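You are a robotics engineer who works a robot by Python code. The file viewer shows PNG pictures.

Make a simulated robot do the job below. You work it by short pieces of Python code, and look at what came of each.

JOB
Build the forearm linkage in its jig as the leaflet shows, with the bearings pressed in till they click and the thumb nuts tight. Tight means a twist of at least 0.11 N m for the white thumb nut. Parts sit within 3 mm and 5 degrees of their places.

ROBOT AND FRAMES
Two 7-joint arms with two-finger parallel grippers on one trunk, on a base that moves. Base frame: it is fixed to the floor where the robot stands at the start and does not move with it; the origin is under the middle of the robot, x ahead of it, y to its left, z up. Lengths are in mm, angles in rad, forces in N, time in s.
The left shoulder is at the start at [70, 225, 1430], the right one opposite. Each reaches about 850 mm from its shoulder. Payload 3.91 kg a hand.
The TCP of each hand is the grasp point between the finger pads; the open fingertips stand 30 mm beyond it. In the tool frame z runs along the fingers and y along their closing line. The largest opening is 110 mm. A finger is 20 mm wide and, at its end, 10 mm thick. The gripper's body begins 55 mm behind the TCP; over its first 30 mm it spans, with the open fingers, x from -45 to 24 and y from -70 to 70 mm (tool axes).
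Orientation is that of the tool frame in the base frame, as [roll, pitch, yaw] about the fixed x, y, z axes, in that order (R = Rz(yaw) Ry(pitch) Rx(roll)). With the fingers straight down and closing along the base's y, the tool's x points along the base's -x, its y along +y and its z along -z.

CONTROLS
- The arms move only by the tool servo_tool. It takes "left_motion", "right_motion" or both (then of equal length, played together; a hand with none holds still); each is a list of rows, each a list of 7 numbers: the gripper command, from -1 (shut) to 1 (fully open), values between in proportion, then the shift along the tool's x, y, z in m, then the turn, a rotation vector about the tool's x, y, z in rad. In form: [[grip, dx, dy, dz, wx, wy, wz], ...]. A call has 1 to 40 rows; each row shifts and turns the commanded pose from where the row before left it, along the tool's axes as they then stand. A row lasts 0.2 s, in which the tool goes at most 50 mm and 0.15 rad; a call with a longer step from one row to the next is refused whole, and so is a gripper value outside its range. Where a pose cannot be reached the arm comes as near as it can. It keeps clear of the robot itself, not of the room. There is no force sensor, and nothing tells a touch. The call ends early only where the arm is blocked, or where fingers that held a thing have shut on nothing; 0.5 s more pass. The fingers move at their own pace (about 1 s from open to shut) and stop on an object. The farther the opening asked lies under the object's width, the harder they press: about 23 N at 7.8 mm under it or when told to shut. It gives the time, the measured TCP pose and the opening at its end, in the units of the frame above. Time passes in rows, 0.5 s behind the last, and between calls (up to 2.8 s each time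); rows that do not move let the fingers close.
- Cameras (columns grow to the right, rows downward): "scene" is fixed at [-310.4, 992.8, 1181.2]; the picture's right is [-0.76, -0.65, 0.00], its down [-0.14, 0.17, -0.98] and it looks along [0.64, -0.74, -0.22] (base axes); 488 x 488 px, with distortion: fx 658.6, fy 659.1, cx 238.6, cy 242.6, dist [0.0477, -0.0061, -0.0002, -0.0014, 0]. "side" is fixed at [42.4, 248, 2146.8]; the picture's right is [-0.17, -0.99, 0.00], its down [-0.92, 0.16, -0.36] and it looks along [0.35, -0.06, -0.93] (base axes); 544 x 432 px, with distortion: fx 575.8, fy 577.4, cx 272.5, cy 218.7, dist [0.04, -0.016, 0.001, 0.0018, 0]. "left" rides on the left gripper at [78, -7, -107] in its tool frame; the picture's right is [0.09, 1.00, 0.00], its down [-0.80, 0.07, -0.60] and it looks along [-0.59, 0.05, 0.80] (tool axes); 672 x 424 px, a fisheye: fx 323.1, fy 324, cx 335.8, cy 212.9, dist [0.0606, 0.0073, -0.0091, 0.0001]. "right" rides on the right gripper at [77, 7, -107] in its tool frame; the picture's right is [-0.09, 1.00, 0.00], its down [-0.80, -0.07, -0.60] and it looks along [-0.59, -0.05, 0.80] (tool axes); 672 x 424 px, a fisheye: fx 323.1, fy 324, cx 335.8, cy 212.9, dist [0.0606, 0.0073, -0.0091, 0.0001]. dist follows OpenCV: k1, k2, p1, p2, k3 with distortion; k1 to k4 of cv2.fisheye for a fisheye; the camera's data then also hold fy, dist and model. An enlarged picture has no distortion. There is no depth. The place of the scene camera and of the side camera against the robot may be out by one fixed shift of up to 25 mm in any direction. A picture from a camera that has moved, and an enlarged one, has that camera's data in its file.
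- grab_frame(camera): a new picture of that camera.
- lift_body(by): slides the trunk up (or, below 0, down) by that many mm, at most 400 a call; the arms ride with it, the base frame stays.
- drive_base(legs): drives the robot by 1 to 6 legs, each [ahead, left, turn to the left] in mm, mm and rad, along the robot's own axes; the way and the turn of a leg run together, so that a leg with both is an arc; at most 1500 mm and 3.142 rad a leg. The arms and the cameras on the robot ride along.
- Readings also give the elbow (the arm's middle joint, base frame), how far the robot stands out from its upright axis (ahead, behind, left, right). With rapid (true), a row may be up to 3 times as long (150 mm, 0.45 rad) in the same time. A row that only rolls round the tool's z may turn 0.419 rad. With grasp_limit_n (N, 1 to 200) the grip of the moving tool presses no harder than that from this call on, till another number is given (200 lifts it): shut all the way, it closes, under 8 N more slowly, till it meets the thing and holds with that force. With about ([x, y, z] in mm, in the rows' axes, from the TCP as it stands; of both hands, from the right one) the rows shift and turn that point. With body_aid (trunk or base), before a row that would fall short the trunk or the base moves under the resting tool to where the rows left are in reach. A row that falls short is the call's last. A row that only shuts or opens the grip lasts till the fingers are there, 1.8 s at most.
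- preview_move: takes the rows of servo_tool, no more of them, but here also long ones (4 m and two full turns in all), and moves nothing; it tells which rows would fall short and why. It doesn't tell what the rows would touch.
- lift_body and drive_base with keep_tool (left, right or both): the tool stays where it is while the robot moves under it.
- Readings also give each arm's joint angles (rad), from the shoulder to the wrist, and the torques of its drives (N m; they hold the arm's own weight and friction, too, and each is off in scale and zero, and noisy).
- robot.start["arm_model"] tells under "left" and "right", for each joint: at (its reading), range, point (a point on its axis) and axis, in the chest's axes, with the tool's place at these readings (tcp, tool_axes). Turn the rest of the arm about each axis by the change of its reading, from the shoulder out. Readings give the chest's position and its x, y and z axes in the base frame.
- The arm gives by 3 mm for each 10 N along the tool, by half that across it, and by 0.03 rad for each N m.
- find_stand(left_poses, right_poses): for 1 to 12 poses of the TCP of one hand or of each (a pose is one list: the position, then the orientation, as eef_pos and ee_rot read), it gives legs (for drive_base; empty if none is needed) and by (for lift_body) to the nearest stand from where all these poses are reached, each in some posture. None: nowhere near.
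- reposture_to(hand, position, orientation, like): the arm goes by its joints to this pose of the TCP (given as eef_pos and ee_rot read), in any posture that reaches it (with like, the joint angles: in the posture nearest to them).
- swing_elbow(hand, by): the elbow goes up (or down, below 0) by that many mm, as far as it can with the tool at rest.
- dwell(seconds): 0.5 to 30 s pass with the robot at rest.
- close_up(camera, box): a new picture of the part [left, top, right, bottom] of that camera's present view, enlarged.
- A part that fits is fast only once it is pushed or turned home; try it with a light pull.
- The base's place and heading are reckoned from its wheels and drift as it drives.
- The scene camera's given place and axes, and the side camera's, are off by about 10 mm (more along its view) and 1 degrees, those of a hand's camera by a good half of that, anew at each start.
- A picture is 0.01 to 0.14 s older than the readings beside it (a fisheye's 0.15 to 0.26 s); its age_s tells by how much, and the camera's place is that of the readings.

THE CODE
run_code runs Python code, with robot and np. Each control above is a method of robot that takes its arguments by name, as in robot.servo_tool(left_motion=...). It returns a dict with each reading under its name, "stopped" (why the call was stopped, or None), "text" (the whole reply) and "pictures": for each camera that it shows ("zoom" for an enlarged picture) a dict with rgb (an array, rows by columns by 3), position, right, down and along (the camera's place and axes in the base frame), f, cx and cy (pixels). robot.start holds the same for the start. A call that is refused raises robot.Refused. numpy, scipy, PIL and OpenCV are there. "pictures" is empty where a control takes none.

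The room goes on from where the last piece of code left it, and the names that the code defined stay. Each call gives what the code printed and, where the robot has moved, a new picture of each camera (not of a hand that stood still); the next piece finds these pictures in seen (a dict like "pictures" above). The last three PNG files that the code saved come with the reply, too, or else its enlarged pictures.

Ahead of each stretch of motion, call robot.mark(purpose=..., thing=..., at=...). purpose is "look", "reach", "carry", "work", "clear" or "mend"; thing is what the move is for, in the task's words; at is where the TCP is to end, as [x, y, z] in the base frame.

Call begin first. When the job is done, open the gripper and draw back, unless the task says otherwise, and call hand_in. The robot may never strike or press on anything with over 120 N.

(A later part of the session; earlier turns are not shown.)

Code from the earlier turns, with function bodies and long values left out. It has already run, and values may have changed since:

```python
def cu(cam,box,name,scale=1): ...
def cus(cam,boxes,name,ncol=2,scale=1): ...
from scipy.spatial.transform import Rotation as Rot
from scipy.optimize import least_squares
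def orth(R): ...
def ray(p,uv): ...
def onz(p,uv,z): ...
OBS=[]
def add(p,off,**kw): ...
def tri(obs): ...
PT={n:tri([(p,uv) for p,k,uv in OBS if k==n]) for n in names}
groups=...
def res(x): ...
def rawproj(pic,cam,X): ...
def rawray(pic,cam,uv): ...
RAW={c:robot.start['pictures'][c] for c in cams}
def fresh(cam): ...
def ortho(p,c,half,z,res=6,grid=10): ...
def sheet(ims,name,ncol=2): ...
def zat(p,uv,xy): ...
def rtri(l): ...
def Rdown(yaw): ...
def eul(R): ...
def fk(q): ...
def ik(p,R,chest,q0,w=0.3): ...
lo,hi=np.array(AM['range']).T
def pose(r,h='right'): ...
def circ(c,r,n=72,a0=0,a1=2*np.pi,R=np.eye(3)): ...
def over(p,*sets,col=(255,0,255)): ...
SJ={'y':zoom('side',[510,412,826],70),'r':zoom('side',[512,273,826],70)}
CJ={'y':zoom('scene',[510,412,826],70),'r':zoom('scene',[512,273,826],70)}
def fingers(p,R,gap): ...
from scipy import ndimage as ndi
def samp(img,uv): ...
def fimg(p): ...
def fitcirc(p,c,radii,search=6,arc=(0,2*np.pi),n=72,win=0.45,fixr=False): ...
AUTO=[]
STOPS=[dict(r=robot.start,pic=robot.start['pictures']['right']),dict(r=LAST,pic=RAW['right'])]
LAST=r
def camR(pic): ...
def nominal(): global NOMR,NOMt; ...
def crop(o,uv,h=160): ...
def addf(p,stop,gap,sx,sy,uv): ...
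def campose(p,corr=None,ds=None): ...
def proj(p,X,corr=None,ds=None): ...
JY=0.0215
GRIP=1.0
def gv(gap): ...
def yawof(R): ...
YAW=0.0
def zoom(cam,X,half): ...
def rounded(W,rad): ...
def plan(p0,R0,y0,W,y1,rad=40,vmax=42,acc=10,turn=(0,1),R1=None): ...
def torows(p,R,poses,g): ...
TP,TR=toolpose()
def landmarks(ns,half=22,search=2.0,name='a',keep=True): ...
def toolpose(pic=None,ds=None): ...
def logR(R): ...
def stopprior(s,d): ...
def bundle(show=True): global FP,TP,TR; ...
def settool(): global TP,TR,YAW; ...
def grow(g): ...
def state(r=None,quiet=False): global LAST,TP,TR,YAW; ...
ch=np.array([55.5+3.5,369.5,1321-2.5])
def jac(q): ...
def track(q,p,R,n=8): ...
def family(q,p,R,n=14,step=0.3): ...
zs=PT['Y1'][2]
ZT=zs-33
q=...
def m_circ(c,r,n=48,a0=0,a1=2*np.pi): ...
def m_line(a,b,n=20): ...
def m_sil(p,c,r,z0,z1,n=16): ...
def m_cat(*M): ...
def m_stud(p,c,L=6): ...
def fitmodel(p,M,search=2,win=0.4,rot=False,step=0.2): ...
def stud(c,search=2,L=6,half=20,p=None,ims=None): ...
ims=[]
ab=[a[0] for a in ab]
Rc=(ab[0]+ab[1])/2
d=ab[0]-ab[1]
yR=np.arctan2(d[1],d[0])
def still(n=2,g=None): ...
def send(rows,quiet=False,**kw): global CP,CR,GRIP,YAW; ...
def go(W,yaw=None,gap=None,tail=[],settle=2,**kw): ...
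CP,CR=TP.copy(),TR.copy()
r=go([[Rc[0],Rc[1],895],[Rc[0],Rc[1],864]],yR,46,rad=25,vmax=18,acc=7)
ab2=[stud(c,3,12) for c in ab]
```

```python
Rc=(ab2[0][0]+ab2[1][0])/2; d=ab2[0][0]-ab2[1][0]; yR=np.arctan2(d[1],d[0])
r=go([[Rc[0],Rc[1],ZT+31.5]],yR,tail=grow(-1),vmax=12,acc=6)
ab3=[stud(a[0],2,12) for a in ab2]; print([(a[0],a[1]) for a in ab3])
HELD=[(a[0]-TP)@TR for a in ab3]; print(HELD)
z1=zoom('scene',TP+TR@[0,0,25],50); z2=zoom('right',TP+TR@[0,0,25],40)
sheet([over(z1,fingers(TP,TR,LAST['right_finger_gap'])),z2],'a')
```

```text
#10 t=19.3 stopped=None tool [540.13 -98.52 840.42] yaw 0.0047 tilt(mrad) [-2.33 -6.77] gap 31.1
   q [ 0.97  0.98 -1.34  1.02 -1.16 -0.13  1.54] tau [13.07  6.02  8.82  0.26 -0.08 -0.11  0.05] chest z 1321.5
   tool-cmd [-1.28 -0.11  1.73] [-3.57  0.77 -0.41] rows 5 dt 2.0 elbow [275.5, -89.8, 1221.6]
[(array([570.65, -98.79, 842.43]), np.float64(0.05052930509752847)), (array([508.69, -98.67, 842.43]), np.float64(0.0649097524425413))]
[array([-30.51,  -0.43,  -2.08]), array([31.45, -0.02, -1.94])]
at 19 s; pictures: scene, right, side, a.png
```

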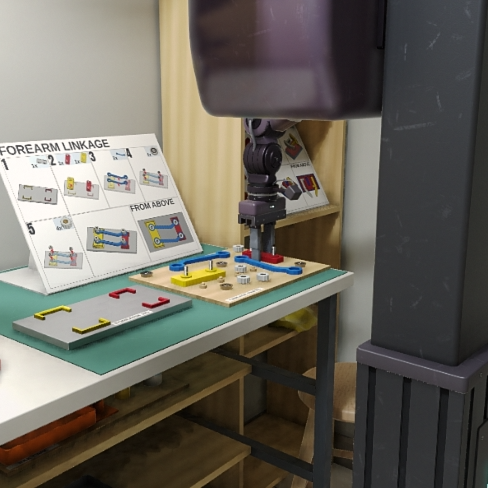

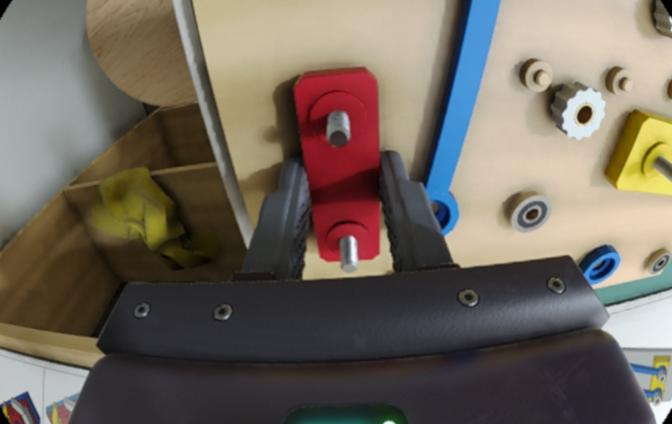

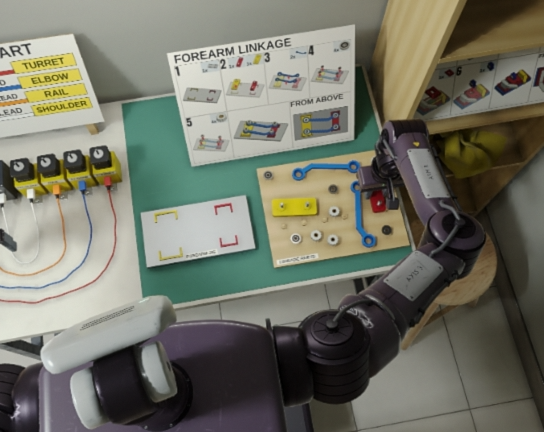

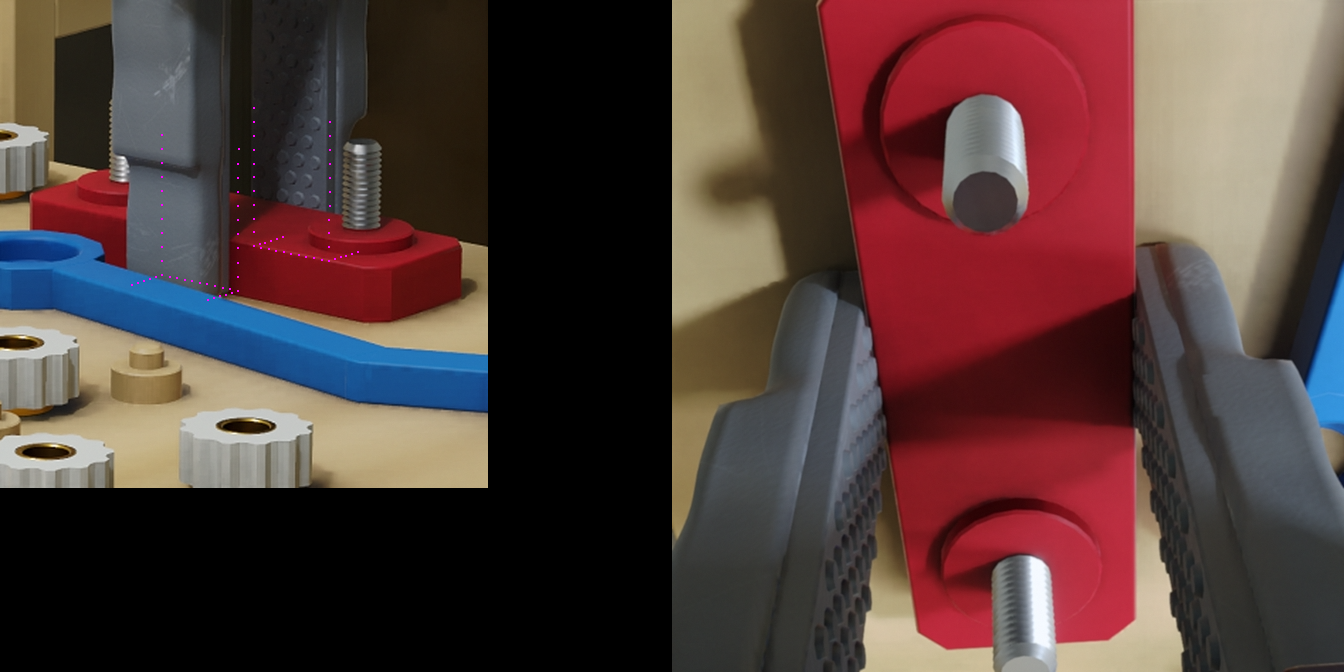

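```python
KC=np.diag([1,1,1,.004,.004,.004])**2
def skew(v): return np.array([[0,-v[2],v[1]],[v[2],0,-v[0]],[-v[1],v[0],0]])
def kupdate():
    global CP,CR,KC
    z=np.r_[TP-CP,logR(TR@CR.T)]; K=KC@np.linalg.inv(KC+np.diag([.8,.8,.8,.004,.004,.005])**2); x=K@z
    CP=CP+x[:3]; CR=Rot.from_rotvec(x[3:]).as_matrix()@CR; KC=(np.eye(6)-K)@KC
def kreset():
    global CP,CR,KC
    CP,CR=TP.copy(),TR.copy(); KC=np.diag([1,1,1,.004,.004,.004])**2
kupdate()
LOG=[]
def send(rows,quiet=False,free=True,**kw):
    global CP,CR,GRIP,YAW,KC
    r=robot.servo_tool(right_motion=rows,**kw); t0=LAST['t']; c0=CP.copy()
    for w in rows: CP=CP+CR@np.array(w[1:4])*1000; CR=CR@Rot.from_rotvec(w[4:]).as_matrix(); YAW-=w[6]
    F=np.eye(6); F[:3,3:]=-skew(CP-c0); KC=F@KC@F.T+np.diag([.15,.15,.15,.0002,.0002,.0002])**2
    GRIP=rows[-1][0]
    if r['stopped'] or 'short' in r['text']: print(r['text'])
    state(r,quiet); LOG.append((len(STOPS)-1,CP.copy(),CR.copy()))
    if not quiet: print('   tool-cmd',TP-CP,Rot.from_matrix(TR@CR.T).as_rotvec()*1000,'rows',len(rows),'dt %.1f'%(r['t']-t0),'elbow',r['right_elbow'])
    if r['stopped']: kreset(); raise Exception('stopped: '+r['stopped'])
    if free: kupdate()
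    return r
def cyaw():
    y=yawof(CR); return y+2*np.pi*np.round((YAW-y)/(2*np.pi))
def mk(W,yaw=None,gap=None,**kw):
    return torows(CP,CR,plan(CP,CR,cyaw(),W,cyaw() if yaw is None else yaw,**kw),GRIP if gap is None else gv(gap))
def go(W,yaw=None,gap=None,head=[],tail=[],settle=2,free=True,**kw):
    rows=mk(W,yaw,gap,**kw)
    return send(head+rows+(tail if tail else still(settle,rows[-1][0])),free=free)
def simrows(rows):
    q=np.array(LAST['right_joint angles']); p,R=CP.copy(),CR.copy(); Q=[]
    for w in rows:
        p=p+R@np.array(w[1:4])*1000; R=R@Rot.from_rotvec(w[4:]).as_matrix(); q=track(q,p,R); Q.append(q)
    Q=np.array(Q); print('sim end',Q[-1],'margin',np.minimum(Q-lo,hi-Q).min(0)); return Q
W=[[CP[0],CP[1],905],[517.3,276.6,905],[517.3,276.6,858]]; kw=dict(rad=[(50,70),(38,70)],turn=(0.15,0.85),vmax=36,acc=8)
rows=mk(W,JY,**kw); Q=simrows(rows); print(robot.preview_move(right_motion=rows)['text'])
assert np.minimum(Q-lo,hi-Q).min()>0.04
robot.mark(purpose='carry',thing='red block',at=[517.3,276.6,846.5])
r=go(W,JY,**kw)
hz=[zoom('right',[516.7+s*42,276,826],36) for s in(-1,1)]
sz=zoom('scene',[516.7,276,828],65); sd_=zoom('side',[516.7,276,828],65)
sheet(hz+[sz,sd_],'a')
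```

```text
sim end [ 1.    0.42 -1.4   1.36 -1.38 -0.48  2.4 ] margin [ 1.91  0.82  1.17  0.97 -0.03  1.53  0.54]
every row is in reach
Traceback (most recent call last):
  File "code28", line 38, in <module>
    assert np.minimum(Q-lo,hi-Q).min()>0.04
           ^^^^^^^^^^^^^^^^^^^^^^^^^^^^^^^^
AssertionError
at 19 s; pictures: scene, side
```

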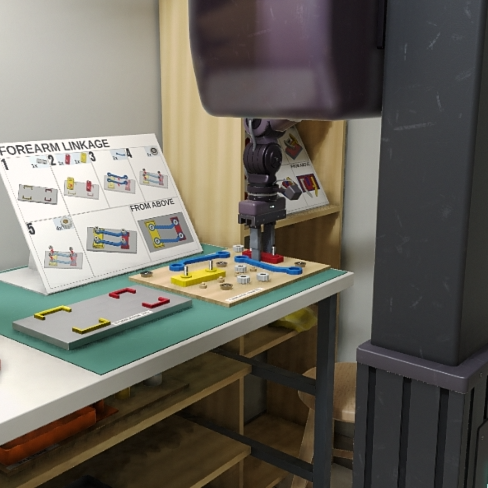

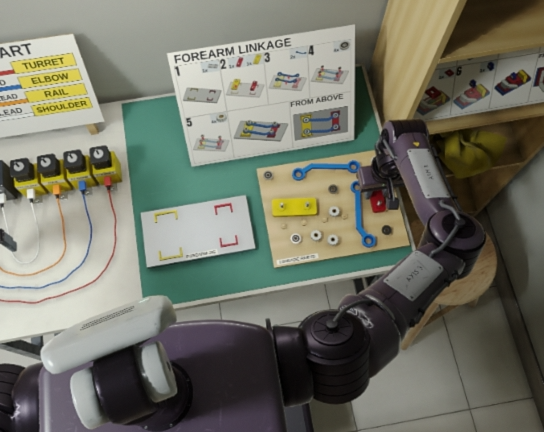

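```python
W=[[CP[0],CP[1],890],[517.3,276.6,890],[517.3,276.6,858]]; kw=dict(rad=[(40,70),(28,60)],turn=(0.15,0.85),vmax=36,acc=8)
rows=mk(W,JY,**kw); Q=simrows(rows)
robot.mark(purpose='carry',thing='red block',at=[517.3,276.6,846.5])
r=go(W,JY,**kw)
hz=[zoom('right',[516.7+s*42,276,826],36) for s in(-1,1)]
sz=zoom('scene',[516.7,276,828],65); sd_=zoom('side',[516.7,276,828],65)
sheet(hz+[sz,sd_],'a')
```

```text
sim end [ 1.    0.42 -1.39  1.36 -1.39 -0.49  2.4 ] margin [1.94 0.82 1.18 0.98 0.   1.52 0.56]
#11 t=23.9 stopped=None tool [517.31 276.72 858.36] yaw 0.0211 tilt(mrad) [ 2.97 -0.07] gap 31.0
   q [ 1.2   0.43 -1.7   1.42 -1.23 -0.29  2.51] tau [15.77 -0.23  9.86  2.3  -0.17  0.07  0.05] chest z 1320.8
   tool-cmd [0.01 0.12 0.36] [-0.07 -2.97 -0.36] rows 19 dt 4.6 elbow [382.2, 40.7, 1215.1]
at 24 s; pictures: scene, right, side, a.png
```

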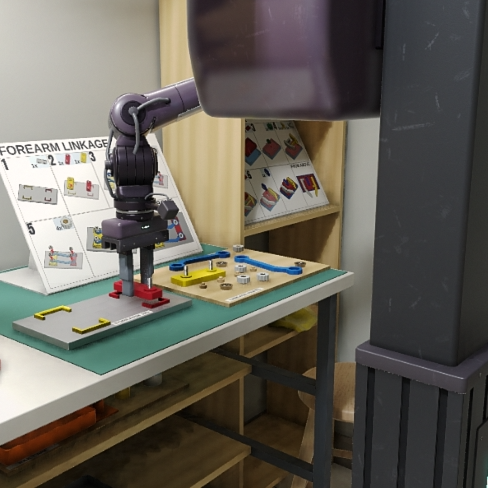

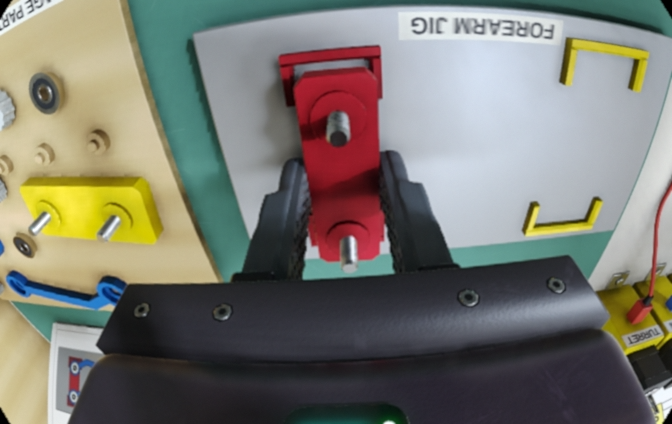

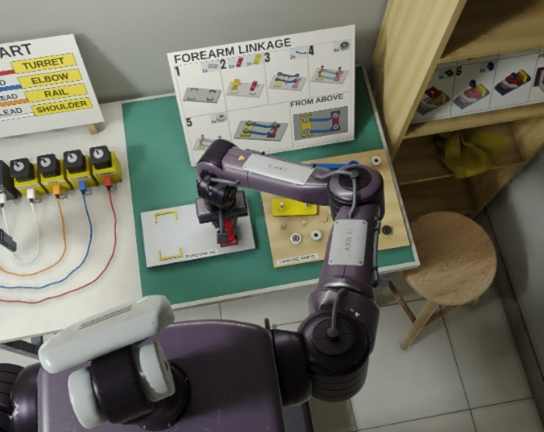

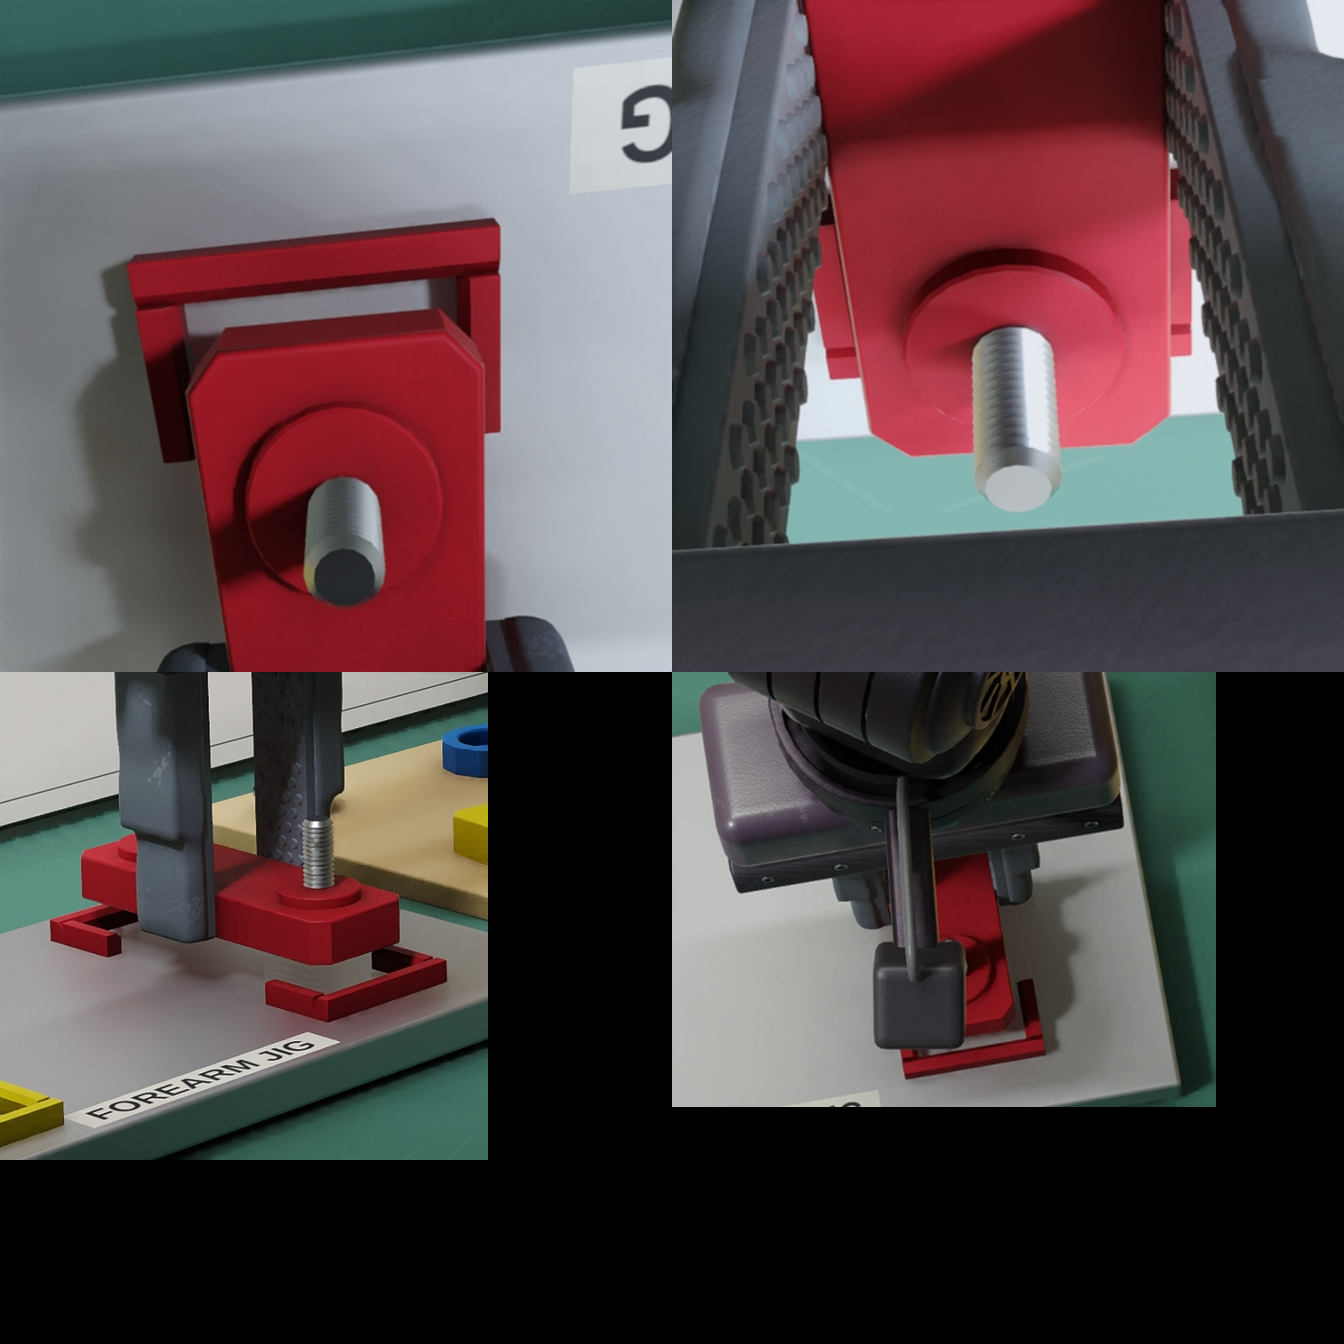

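```python
add(hz[0],(0,0),Krnr=(128,265),Krnl=(500,226)); add(hz[1],(672,0),Krfr=(831,380),Krfl=(1190,354))
add(SJ['r'],(544,0),Krfl=(725,76),Krfr=(849,55),Krnl=(773,375),Krnr=(901,353))
add(SJ['y'],(0,0),Kyfl=(165,60),Kyfr=(330,34),Kynl=(207,404),Kynr=(377,375))
add(CJ['y'],(0,488),Kynl=(298,797),Kynr=(456,745),Kyfl=(34,704)); add(CJ['r'],(544,488),Krnl=(859,780),Krnr=(969,742),Krfl=(603,707))
KN=['Krnr','Krnl','Krfr','Krfl','Kynr','Kynl','Kyfr','Kyfl']; groups.append(KN)
for k in KN: PT[k]=[onz(p,uv,821) for p,n,uv in OBS if n==k][0]
_=landmarks(['B3','Y1','Y2','B2'],name=None,search=3)
bundle(show=KN+['Y1','Jnr'])
yz=[zoom('right',(PT[a]+PT[b])/2,36) for a,b in [('Kynr','Kynl'),('Kyfr','Kyfl')]]
sheet([over(z,np.array([PT[k] for k in KN])) for z in yz],'b')
ims=[]
ab=[stud(TP+TR@h,2,12,ims=ims)[0] for h in HELD]; print(ab,[(a-TP)@TR for a in ab])
def pocket(k):
    P={s:PT['K'+k+s] for s in['nr','nl','fr','fl']}; d=P['fr']+P['fl']-P['nr']-P['nl']; return sum(P.values())/4,np.arctan2(d[1],d[0])
d=ab[0]-ab[1]; print('block',(ab[0]+ab[1])/2,np.arctan2(d[1],d[0]),'pocket',pocket('r'),pocket('y'))
print('scene stud',proj(sz,ab[1]))
```

```text
B3 [-0.89  0.17  0.  ] [5.56 9.14] 0.023
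Y1 [-1.18 -0.54  0.  ] [2.98] 0.024
Y2 [-1.34 -0.26  0.  ] [2.93] 0.027
B2 [-1.48  0.67  0.  ] [5.55 9.15] 0.026
scene [ 2.55 14.5   1.9 ] [-0.38  0.65  0.02] [1.37 1.08 1.75] [0.04 0.06 0.05]
right [-3.08 -1.02  6.3 ] [-0.2  -0.07  0.08] [0.12 0.17 0.22] [0.06 0.04 0.03]
('right', 1) [-0.11  0.03  0.16] [ 0.91 -0.5   0.28]
('right', 2) [0.46 0.28 0.32] [-0.38  0.14 -1.23]
('right', 3) [ 0.02 -0.49  0.14] [ 0.38  1.05 -0.58]
('right', 7) [-0.86 -0.81 -1.15] [-0.22 -1.62 -0.03]
('right', 11) [0.54 0.43 0.61] [-0.95  0.73 -1.19]
Jnr [449.   214.53 814.98] [0.35 0.39 0.34]
Krfl [569.01 297.8  821.22] [0.4  0.37 0.36]
Krfr [570.2  255.53 821.23] [0.39 0.34 0.36]
Krnl [462.88 295.46 821.23] [0.31 0.37 0.36]
Krnr [463.91 253.07 821.23] [0.3  0.34 0.36]
Kyfl [572.1  443.2  821.22] [0.58 0.61 0.36]
Kyfr [572.77 389.12 821.22] [0.6  0.63 0.36]
Kynl [453.74 440.31 821.23] [0.54 0.59 0.36]
Kynr [454.81 386.32 821.22] [0.51 0.55 0.36]
Y1 [539.83 136.61 842.53] [0.23 0.24 0.24]
FP [ 0.53  9.74 29.99] NOM [  77.59    6.34 -107.3 ]
rms 0.8372700145122896 fingers 1.337277300583182
bad [('left', 0, 'L1s', array([3. , 0.6])), ('right', 0, 'L2k', array([-0.1,  4.5])), ('right', 1, 'R1', array([-1.6, -3.3])), ('right', 2, 'R2', array([3.5, 1.1]))]
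tool [517.87 276.9  858.4 ] yaw 0.0217 tilt [ 2.95 -0.37] tool-cmd [0.55 0.26 0.18] [-0.77 -1.99  0.3 ]
[array([548.37, 277.25, 860.57]), array([486.41, 276.21, 860.24])] [array([-30.51,  -0.31,  -2.08]), array([31.46, -0.01, -1.94])]
block [517.39 276.73 860.41] 0.01689640820295191 pocket (array([516.5 , 275.46, 821.22]), np.float64(0.02258334464571184)) (array([513.35, 414.74, 821.22]), np.float64(0.024056968313652678))
scene stud [316.3  147.03]
at 24 s; pictures: b.png
```

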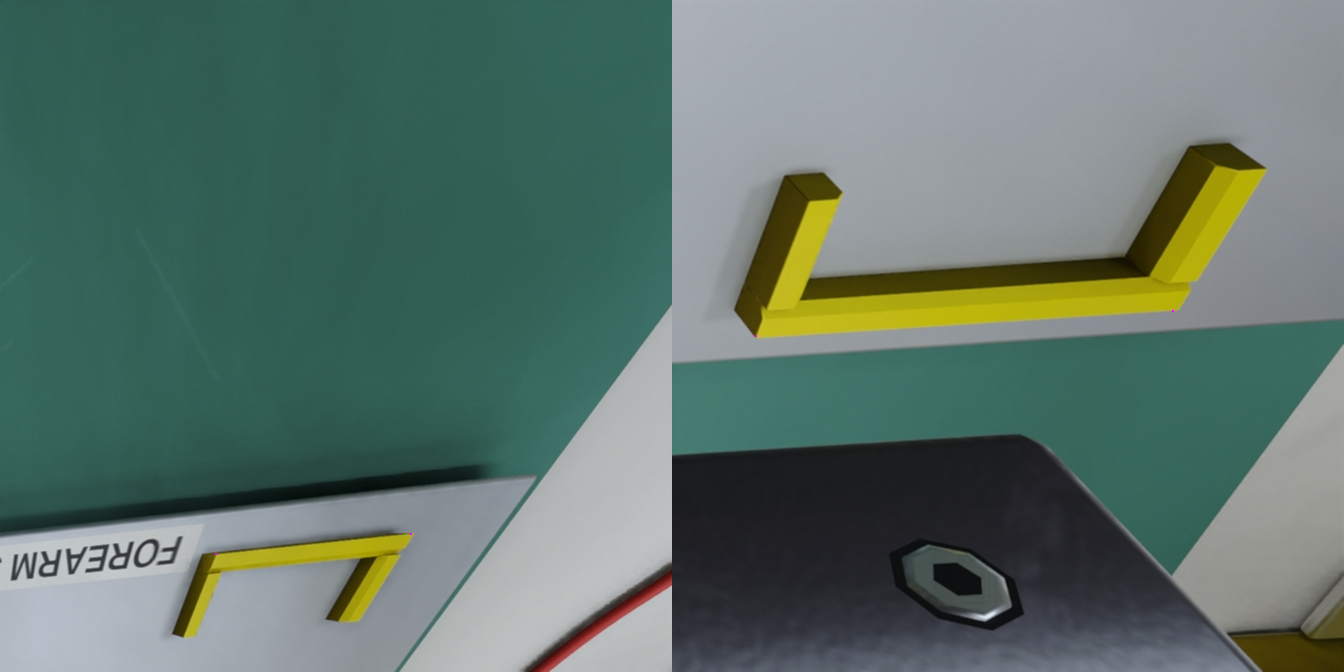

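```python
add(yz[0],(0,0),Kynr=(215,554),Kynl=(412,534)); add(yz[1],(672,0),Kyfr=(757,338),Kyfl=(1176,312))
ZT=PT['Y1'][2]-33; ZJ=ZT+6; JY=0.0228
dl=np.r_[(pocket('r')[0]-(ab[0]+ab[1])/2)[:2],0]; dz=ZJ+33-(ab[0][2]+ab[1][2])/2-0.8
r=go([CP+dl+[0,0,-4],CP+dl+[0,0,dz]],cyaw()+0.003,rad=2,vmax=4,acc=3,free=False)
ab=[stud(TP+TR@h,2,12)[0] for h in HELD]; print(ab,[(a-TP)@TR for a in ab])
hz=[zoom('right',[516.7+s*42,276,826],36) for s in(-1,1)]
sz=zoom('scene',[500,276,828],45)
sheet(hz+[over(sz,np.r_[ab[1][:2],ZJ+33])],'a')
```

```text
#12 t=25.5 stopped=None tool [517.31 276.64 845.95] yaw 0.0236 tilt(mrad) [0.01 0.87] gap 31.0
   q [ 1.18  0.42 -1.71  1.39 -1.21 -0.3   2.49] tau [14.53 -0.49  8.58  1.24 -0.81  0.18 -0.01] chest z 1320.8
   tool-cmd [0.89 1.26 0.41] [ 0.87 -0.01 -0.83] rows 7 dt 1.6 elbow [382.2, 39.5, 1213.5]
[array([547.85, 277.07, 848.03]), array([485.86, 275.9 , 847.88])] [array([-30.54,  -0.29,  -2.08]), array([31.46,  0.  , -1.94])]
at 26 s; pictures: scene, right, side, a.png
```

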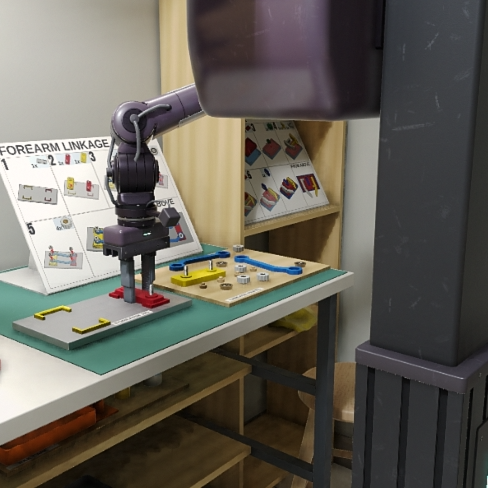

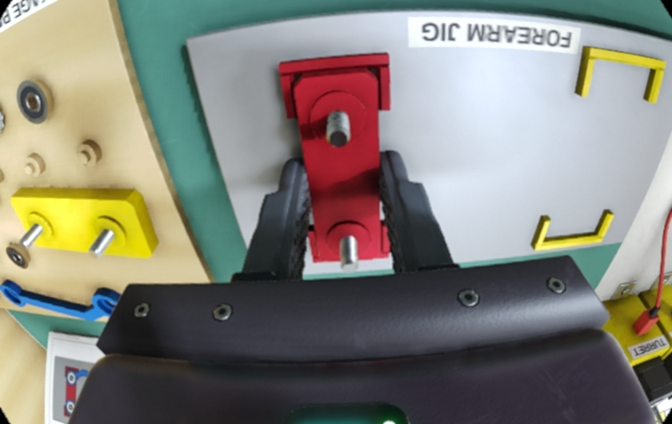

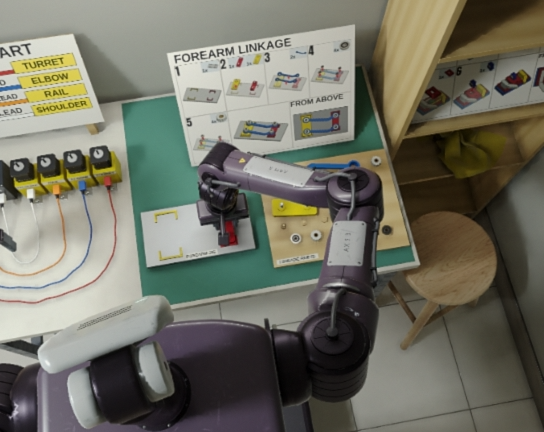

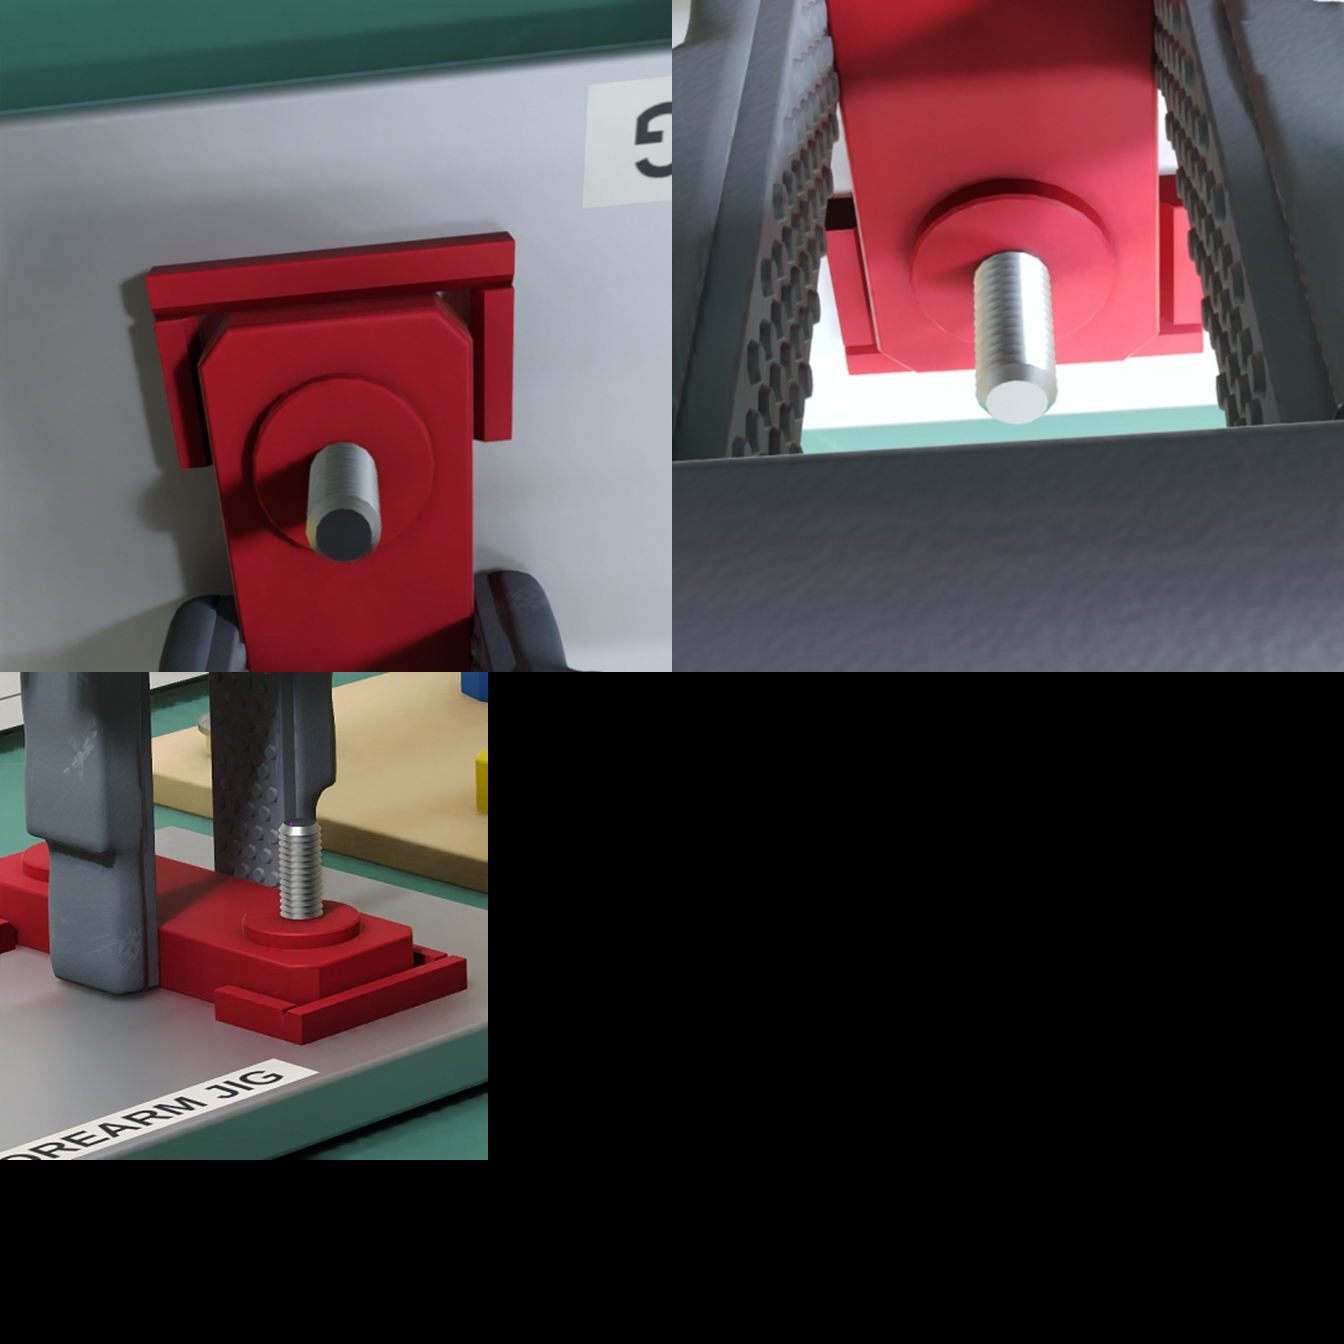

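```python
add(hz[0],(0,0),Krnr=(146,277),Krnl=(515,239)); add(hz[1],(672,0),Krfr=(848,375),Krfl=(1202,351))
Yc=(PT['Y1']+PT['Y2'])/2; d=PT['Y1']-PT['Y2']; yY=np.arctan2(d[1],d[0])
robot.mark(purpose='clear',thing='red block',at=list(CP))
r=send(grow(gv(55)),quiet=True)
robot.mark(purpose='reach',thing='yellow block',at=[Yc[0],Yc[1],ZT+31.5])
r=go([[CP[0],CP[1],898],[Yc[0],Yc[1],898],[Yc[0],Yc[1],862]],yY,rad=[(18,45),(22,45)],turn=(0.14,0.9),vmax=36,acc=10)
_=landmarks(['Y1','Y2','B3','B2','N2','N3','B1'],name='a',search=3)
```

```text
#14 t=30.4 stopped=None tool [536.55 105.92 861.86] yaw 1.4500 tilt(mrad) [ 0.66 -1.13] gap 54.7
   q [ 1.39  0.78 -1.96  1.48 -1.04 -0.08  0.82] tau [15.04  1.03  9.46  0.43 -0.19  0.02  0.07] chest z 1320.0
   tool-cmd [ 0.31 -0.02 -0.14] [-1.13 -0.67 -4.45] rows 20 dt 4.1 elbow [345.8, -54.5, 1268.3]
Y1 [-0.1   0.81  0.  ] [2.99] 0.021
Y2 [-0.27  0.9   0.  ] [2.97] 0.022
B3 [-0.13  1.1   0.  ] [5.6  9.16] 0.003
B2 [-0.63  1.15  0.  ] [5.79 8.95] 0.113
N2 off
N3 [0.05 1.08 0.  ] [5.67] 0.019
B1 [-0.18  0.68  0.  ] [5.61 9.16] 0.137
at 30 s; pictures: scene, right, side, a.png
```

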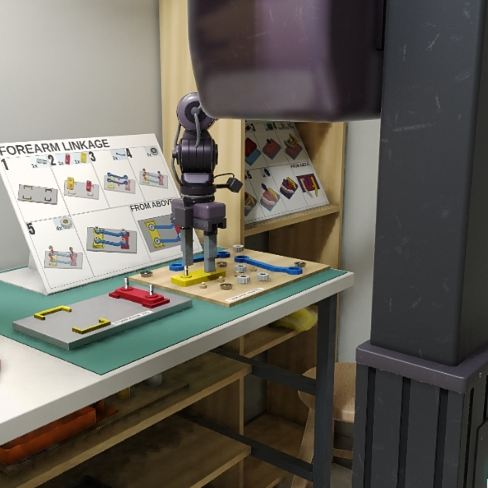

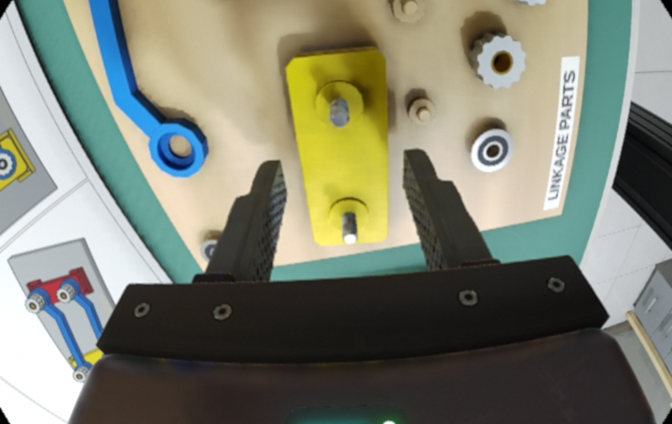

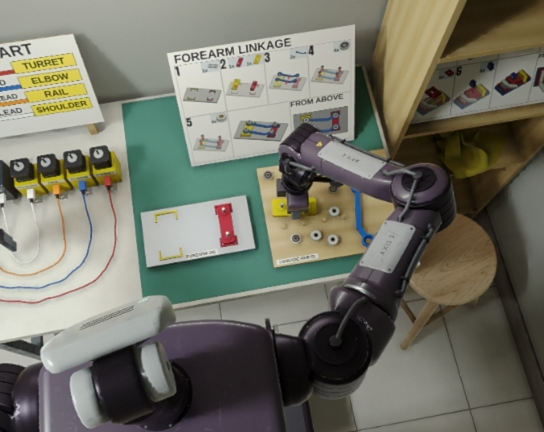

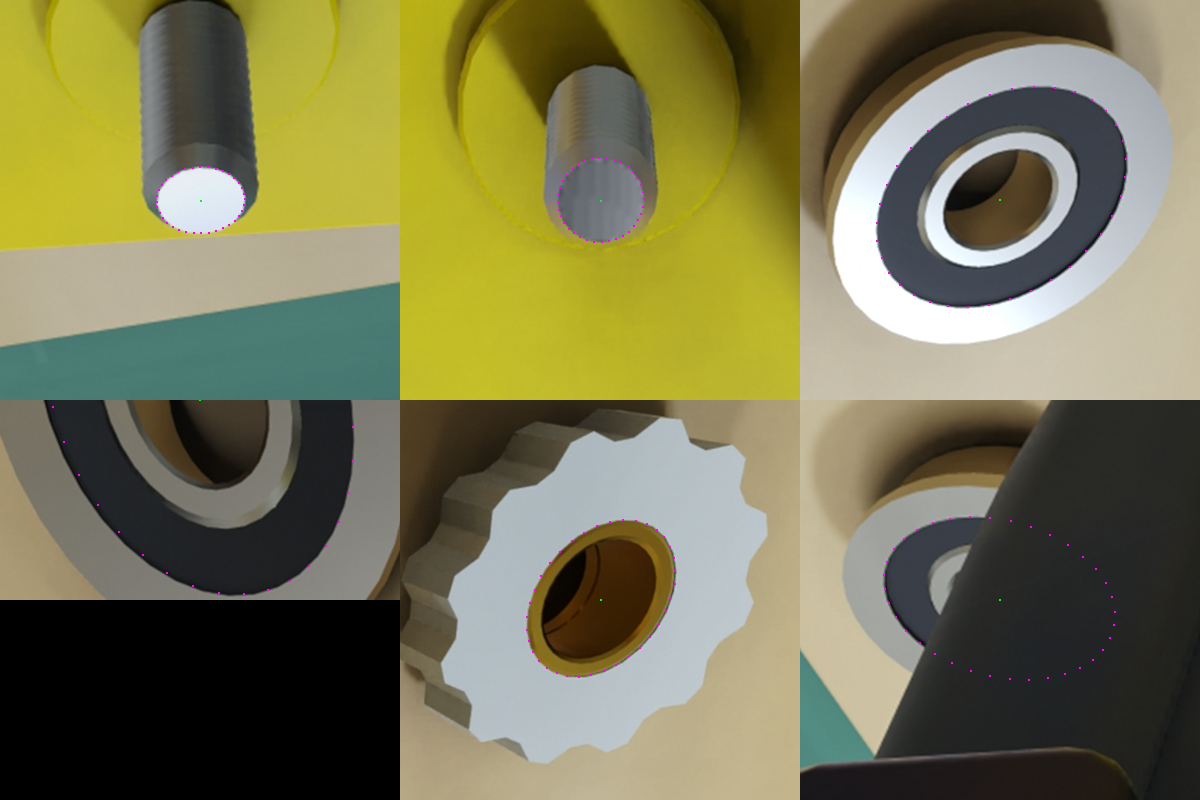

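```python
ux=np.array([np.cos(JY),np.sin(JY),0])
for n,s in [('Srf',1),('Srn',-1)]:
    c0=np.r_[pocket('r')[0][:2],ZJ+33]+s*31*ux; p=zoom('side',c0,50); c,rr,e=fitcirc(p,c0,[3.0],search=1.5); print(n,c,c-c0,rr,e); PT[n]=c
bundle(show=['Y1','Y2'])
Yc=(PT['Y1']+PT['Y2'])/2; d=PT['Y1']-PT['Y2']; yY=np.arctan2(d[1],d[0]); ZT=PT['Y1'][2]-33; ZJ=ZT+6
off=(TP-CP)*0.7
r=go([np.r_[Yc[:2],ZT+31.5]-off],yY,tail=grow(-1),vmax=12,acc=6,free=False)
ab=[stud(PT[k],2,12) for k in['Y1','Y2']]; HELD=[(a[0]-TP)@TR for a in ab]; print(HELD,[a[1] for a in ab])
assert 41<LAST['right_finger_gap']<45
tgt=pocket('y')[0]-Rdown(JY)@np.mean(HELD,0)
W=[[CP[0],CP[1],895],[tgt[0],tgt[1],895],[tgt[0],tgt[1],857]]; kw=dict(rad=[(42,60),(32,55)],turn=(0.12,0.9),vmax=36,acc=8)
rows=mk(W,JY,**kw); Q=simrows(rows)
rows=mk(W,JY+np.pi,**kw); Q=simrows(rows)
```

```text
Srf [547.15 275.89 848.53] [-0.34 -0.28  0.  ] [3.03] 0.030011102657083955
Srn [485.31 274.63 848.53] [-0.2  -0.13  0.  ] [3.04] 0.030689510626147998
scene [ 1.34 14.43 -0.17] [-0.38  0.7   0.03] [1.28 1.03 1.56] [0.04 0.05 0.04]
right [-3.39 -0.94  5.88] [-0.22 -0.1   0.1 ] [0.11 0.16 0.21] [0.05 0.04 0.03]
('right', 3) [ 0.25 -0.61  0.27] [ 0.45  1.18 -0.59]
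('right', 7) [-0.46 -0.88 -1.05] [-0.14 -1.54 -0.03]
('right', 11) [1.55 0.4  1.01] [-0.81  0.39 -1.19]
('right', 12) [-1.32  0.19 -0.49] [-0.14 -1.19  0.26]
('right', 14) [-0.88 -0.41 -0.04] [-0.64 -0.09 -0.15]
Y1 [539.95 136.97 842.48] [0.18 0.19 0.23]
Y2 [532.69  75.53 842.47] [0.17 0.17 0.23]
FP [ 0.63  9.76 29.99] NOM [  77.54    6.72 -107.18]
rms 0.8256122258209699 fingers 1.3639206330883356
bad [('left', 0, 'L1s', array([3.1, 0.6])), ('right', 0, 'L2k', array([-0.1,  4.6])), ('right', 1, 'R1', array([-1.6, -3.1])), ('right', 2, 'R2', array([3.6, 1.1]))]
tool [536.81 105.3  861.92] yaw 1.4505 tilt [ 0.54 -1.34] tool-cmd [ 0.49 -0.64 -0.05] [-1.2  -0.42 -3.55]
#15 t=32.7 stopped=None tool [534.93 104.96 841.15] yaw 1.4498 tilt(mrad) [-1.54 -1.32] gap 43.4
   q [ 1.35  0.75 -1.96  1.43 -1.01 -0.09  0.81] tau [15.04 -0.04  8.93  0.11 -0.25 -0.14  0.05] chest z 1320.0
   tool-cmd [-1.04 -1.73  0.13] [-1.32  1.54 -3.42] rows 5 dt 2.3 elbow [344.8, -48.4, 1260.0]
[array([-32.46,   0.  ,  -1.38]), array([29.77, -0.08, -1.28])] [np.float64(0.04074812434533322), np.float64(0.07900949499534396)]
sim end [ 1.18 -0.01 -1.69  1.07 -1.28 -0.29  2.61] margin [1.55 0.4  0.6  0.96 0.11 1.72 0.35]
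sim end [ 1.43 -0.09 -2.12  1.17 -1.02  0.08 -0.27] margin [1.46 0.31 0.44 0.95 0.34 1.92 2.14]
at 33 s; pictures: scene, right, side, 232_zoom.png, 235_zoom.png, 236_zoom.png
```

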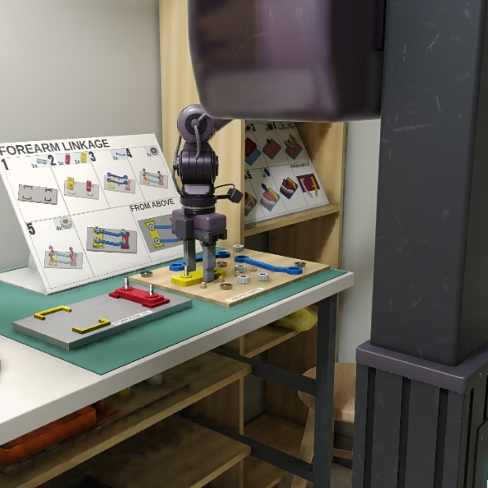

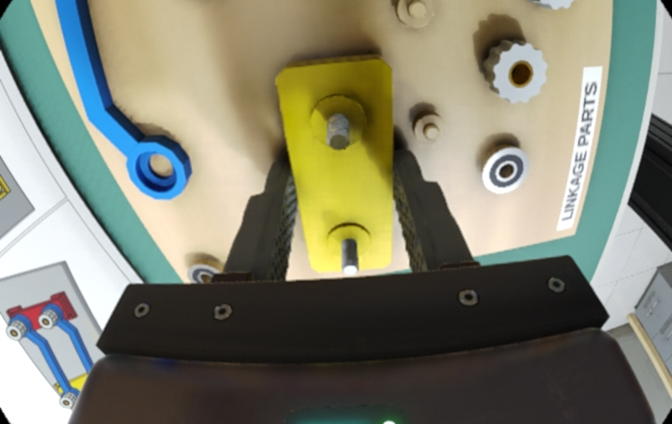

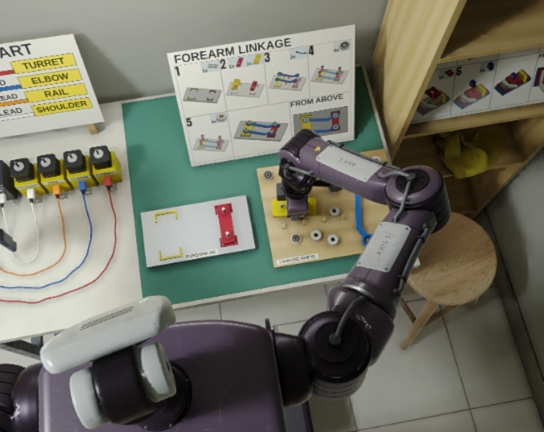

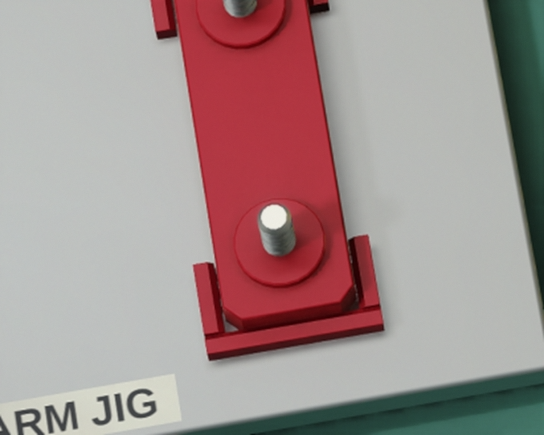

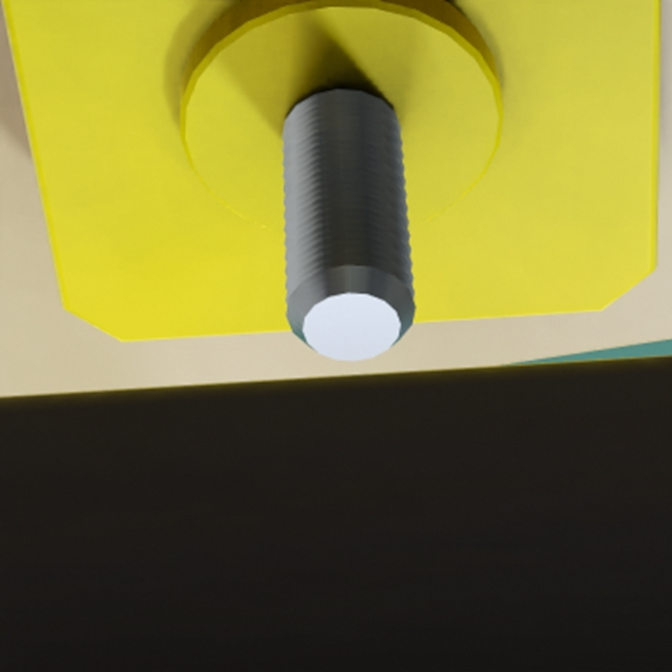

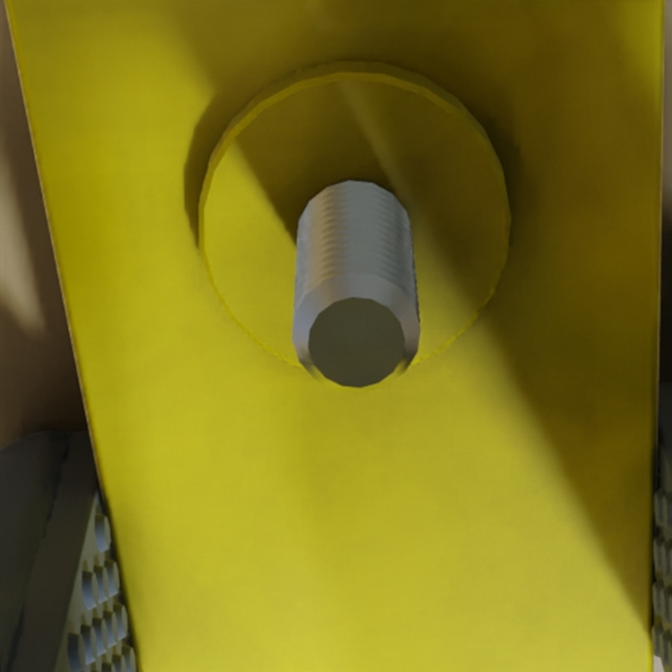

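```python
def camtool():
    return (campose(RAW['right'])[0]-TP)@TR
RAW['right']['cam']='right'
ct=camtool(); k=61.9/np.linalg.norm(HELD[0]-HELD[1]); HELD=[ct+(h-ct)*k for h in HELD]; print(ct,HELD)
tgt=pocket('y')[0]-Rdown(JY)@np.mean(HELD,0)
W=[[CP[0],CP[1],895],[tgt[0],tgt[1],895],[tgt[0],tgt[1],857]]
robot.mark(purpose='carry',thing='yellow block',at=[tgt[0],tgt[1],846.5])
r=go(W,JY,**kw)
hz=[zoom('right',[513.3+s*50,414.7,826],38) for s in(-1,1)]
sz=zoom('scene',[513,415,828],70); sd_=zoom('side',[513,415,828],70)
K=np.array([PT[k] for k in KN])
sheet([over(z,K) for z in hz]+[sz,sd_],'a')
ab=[stud(TP+TR@h,2,12)[0] for h in HELD]; print(ab,[(a-TP)@TR for a in ab]); print('scene stud',proj(sz,ab[1]))
for z in hz: print(proj(z,K[4:]))
```

```text
[  75.11    3.11 -101.89] [array([-31.9 ,   0.02,  -1.91]), array([30.  , -0.06, -1.81])]
#16 t=36.8 stopped=None tool [513.13 415.82 855.22] yaw 0.0239 tilt(mrad) [ 2.65 -4.61] gap 43.4
   q [ 1.2  -0.01 -1.73  1.08 -1.26 -0.26  2.62] tau [16.06 -3.64  9.07  0.91 -0.11  0.13 -0.01] chest z 1320.6
   tool-cmd [ 0.38  0.27 -1.78] [-4.61 -2.65  1.12] rows 20 dt 4.1 elbow [399.5, 165.2, 1209.7]
[array([545.  , 416.57, 857.21]), array([483.13, 415.07, 856.96])] [array([-31.88,  -0.03,  -1.91]), array([30.01, -0.04, -1.81])]
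scene stud [304.28 165.34]
[[ 99.71 254.14]
 [557.39 209.09]
 [246.07 956.37]
 [533.94 940.23]]
[[ -81.55 -692.46]
 [ 608.42 -760.37]
 [ 139.1   366.18]
 [ 573.07  341.85]]
at 37 s; pictures: scene, right, side, a.png
```

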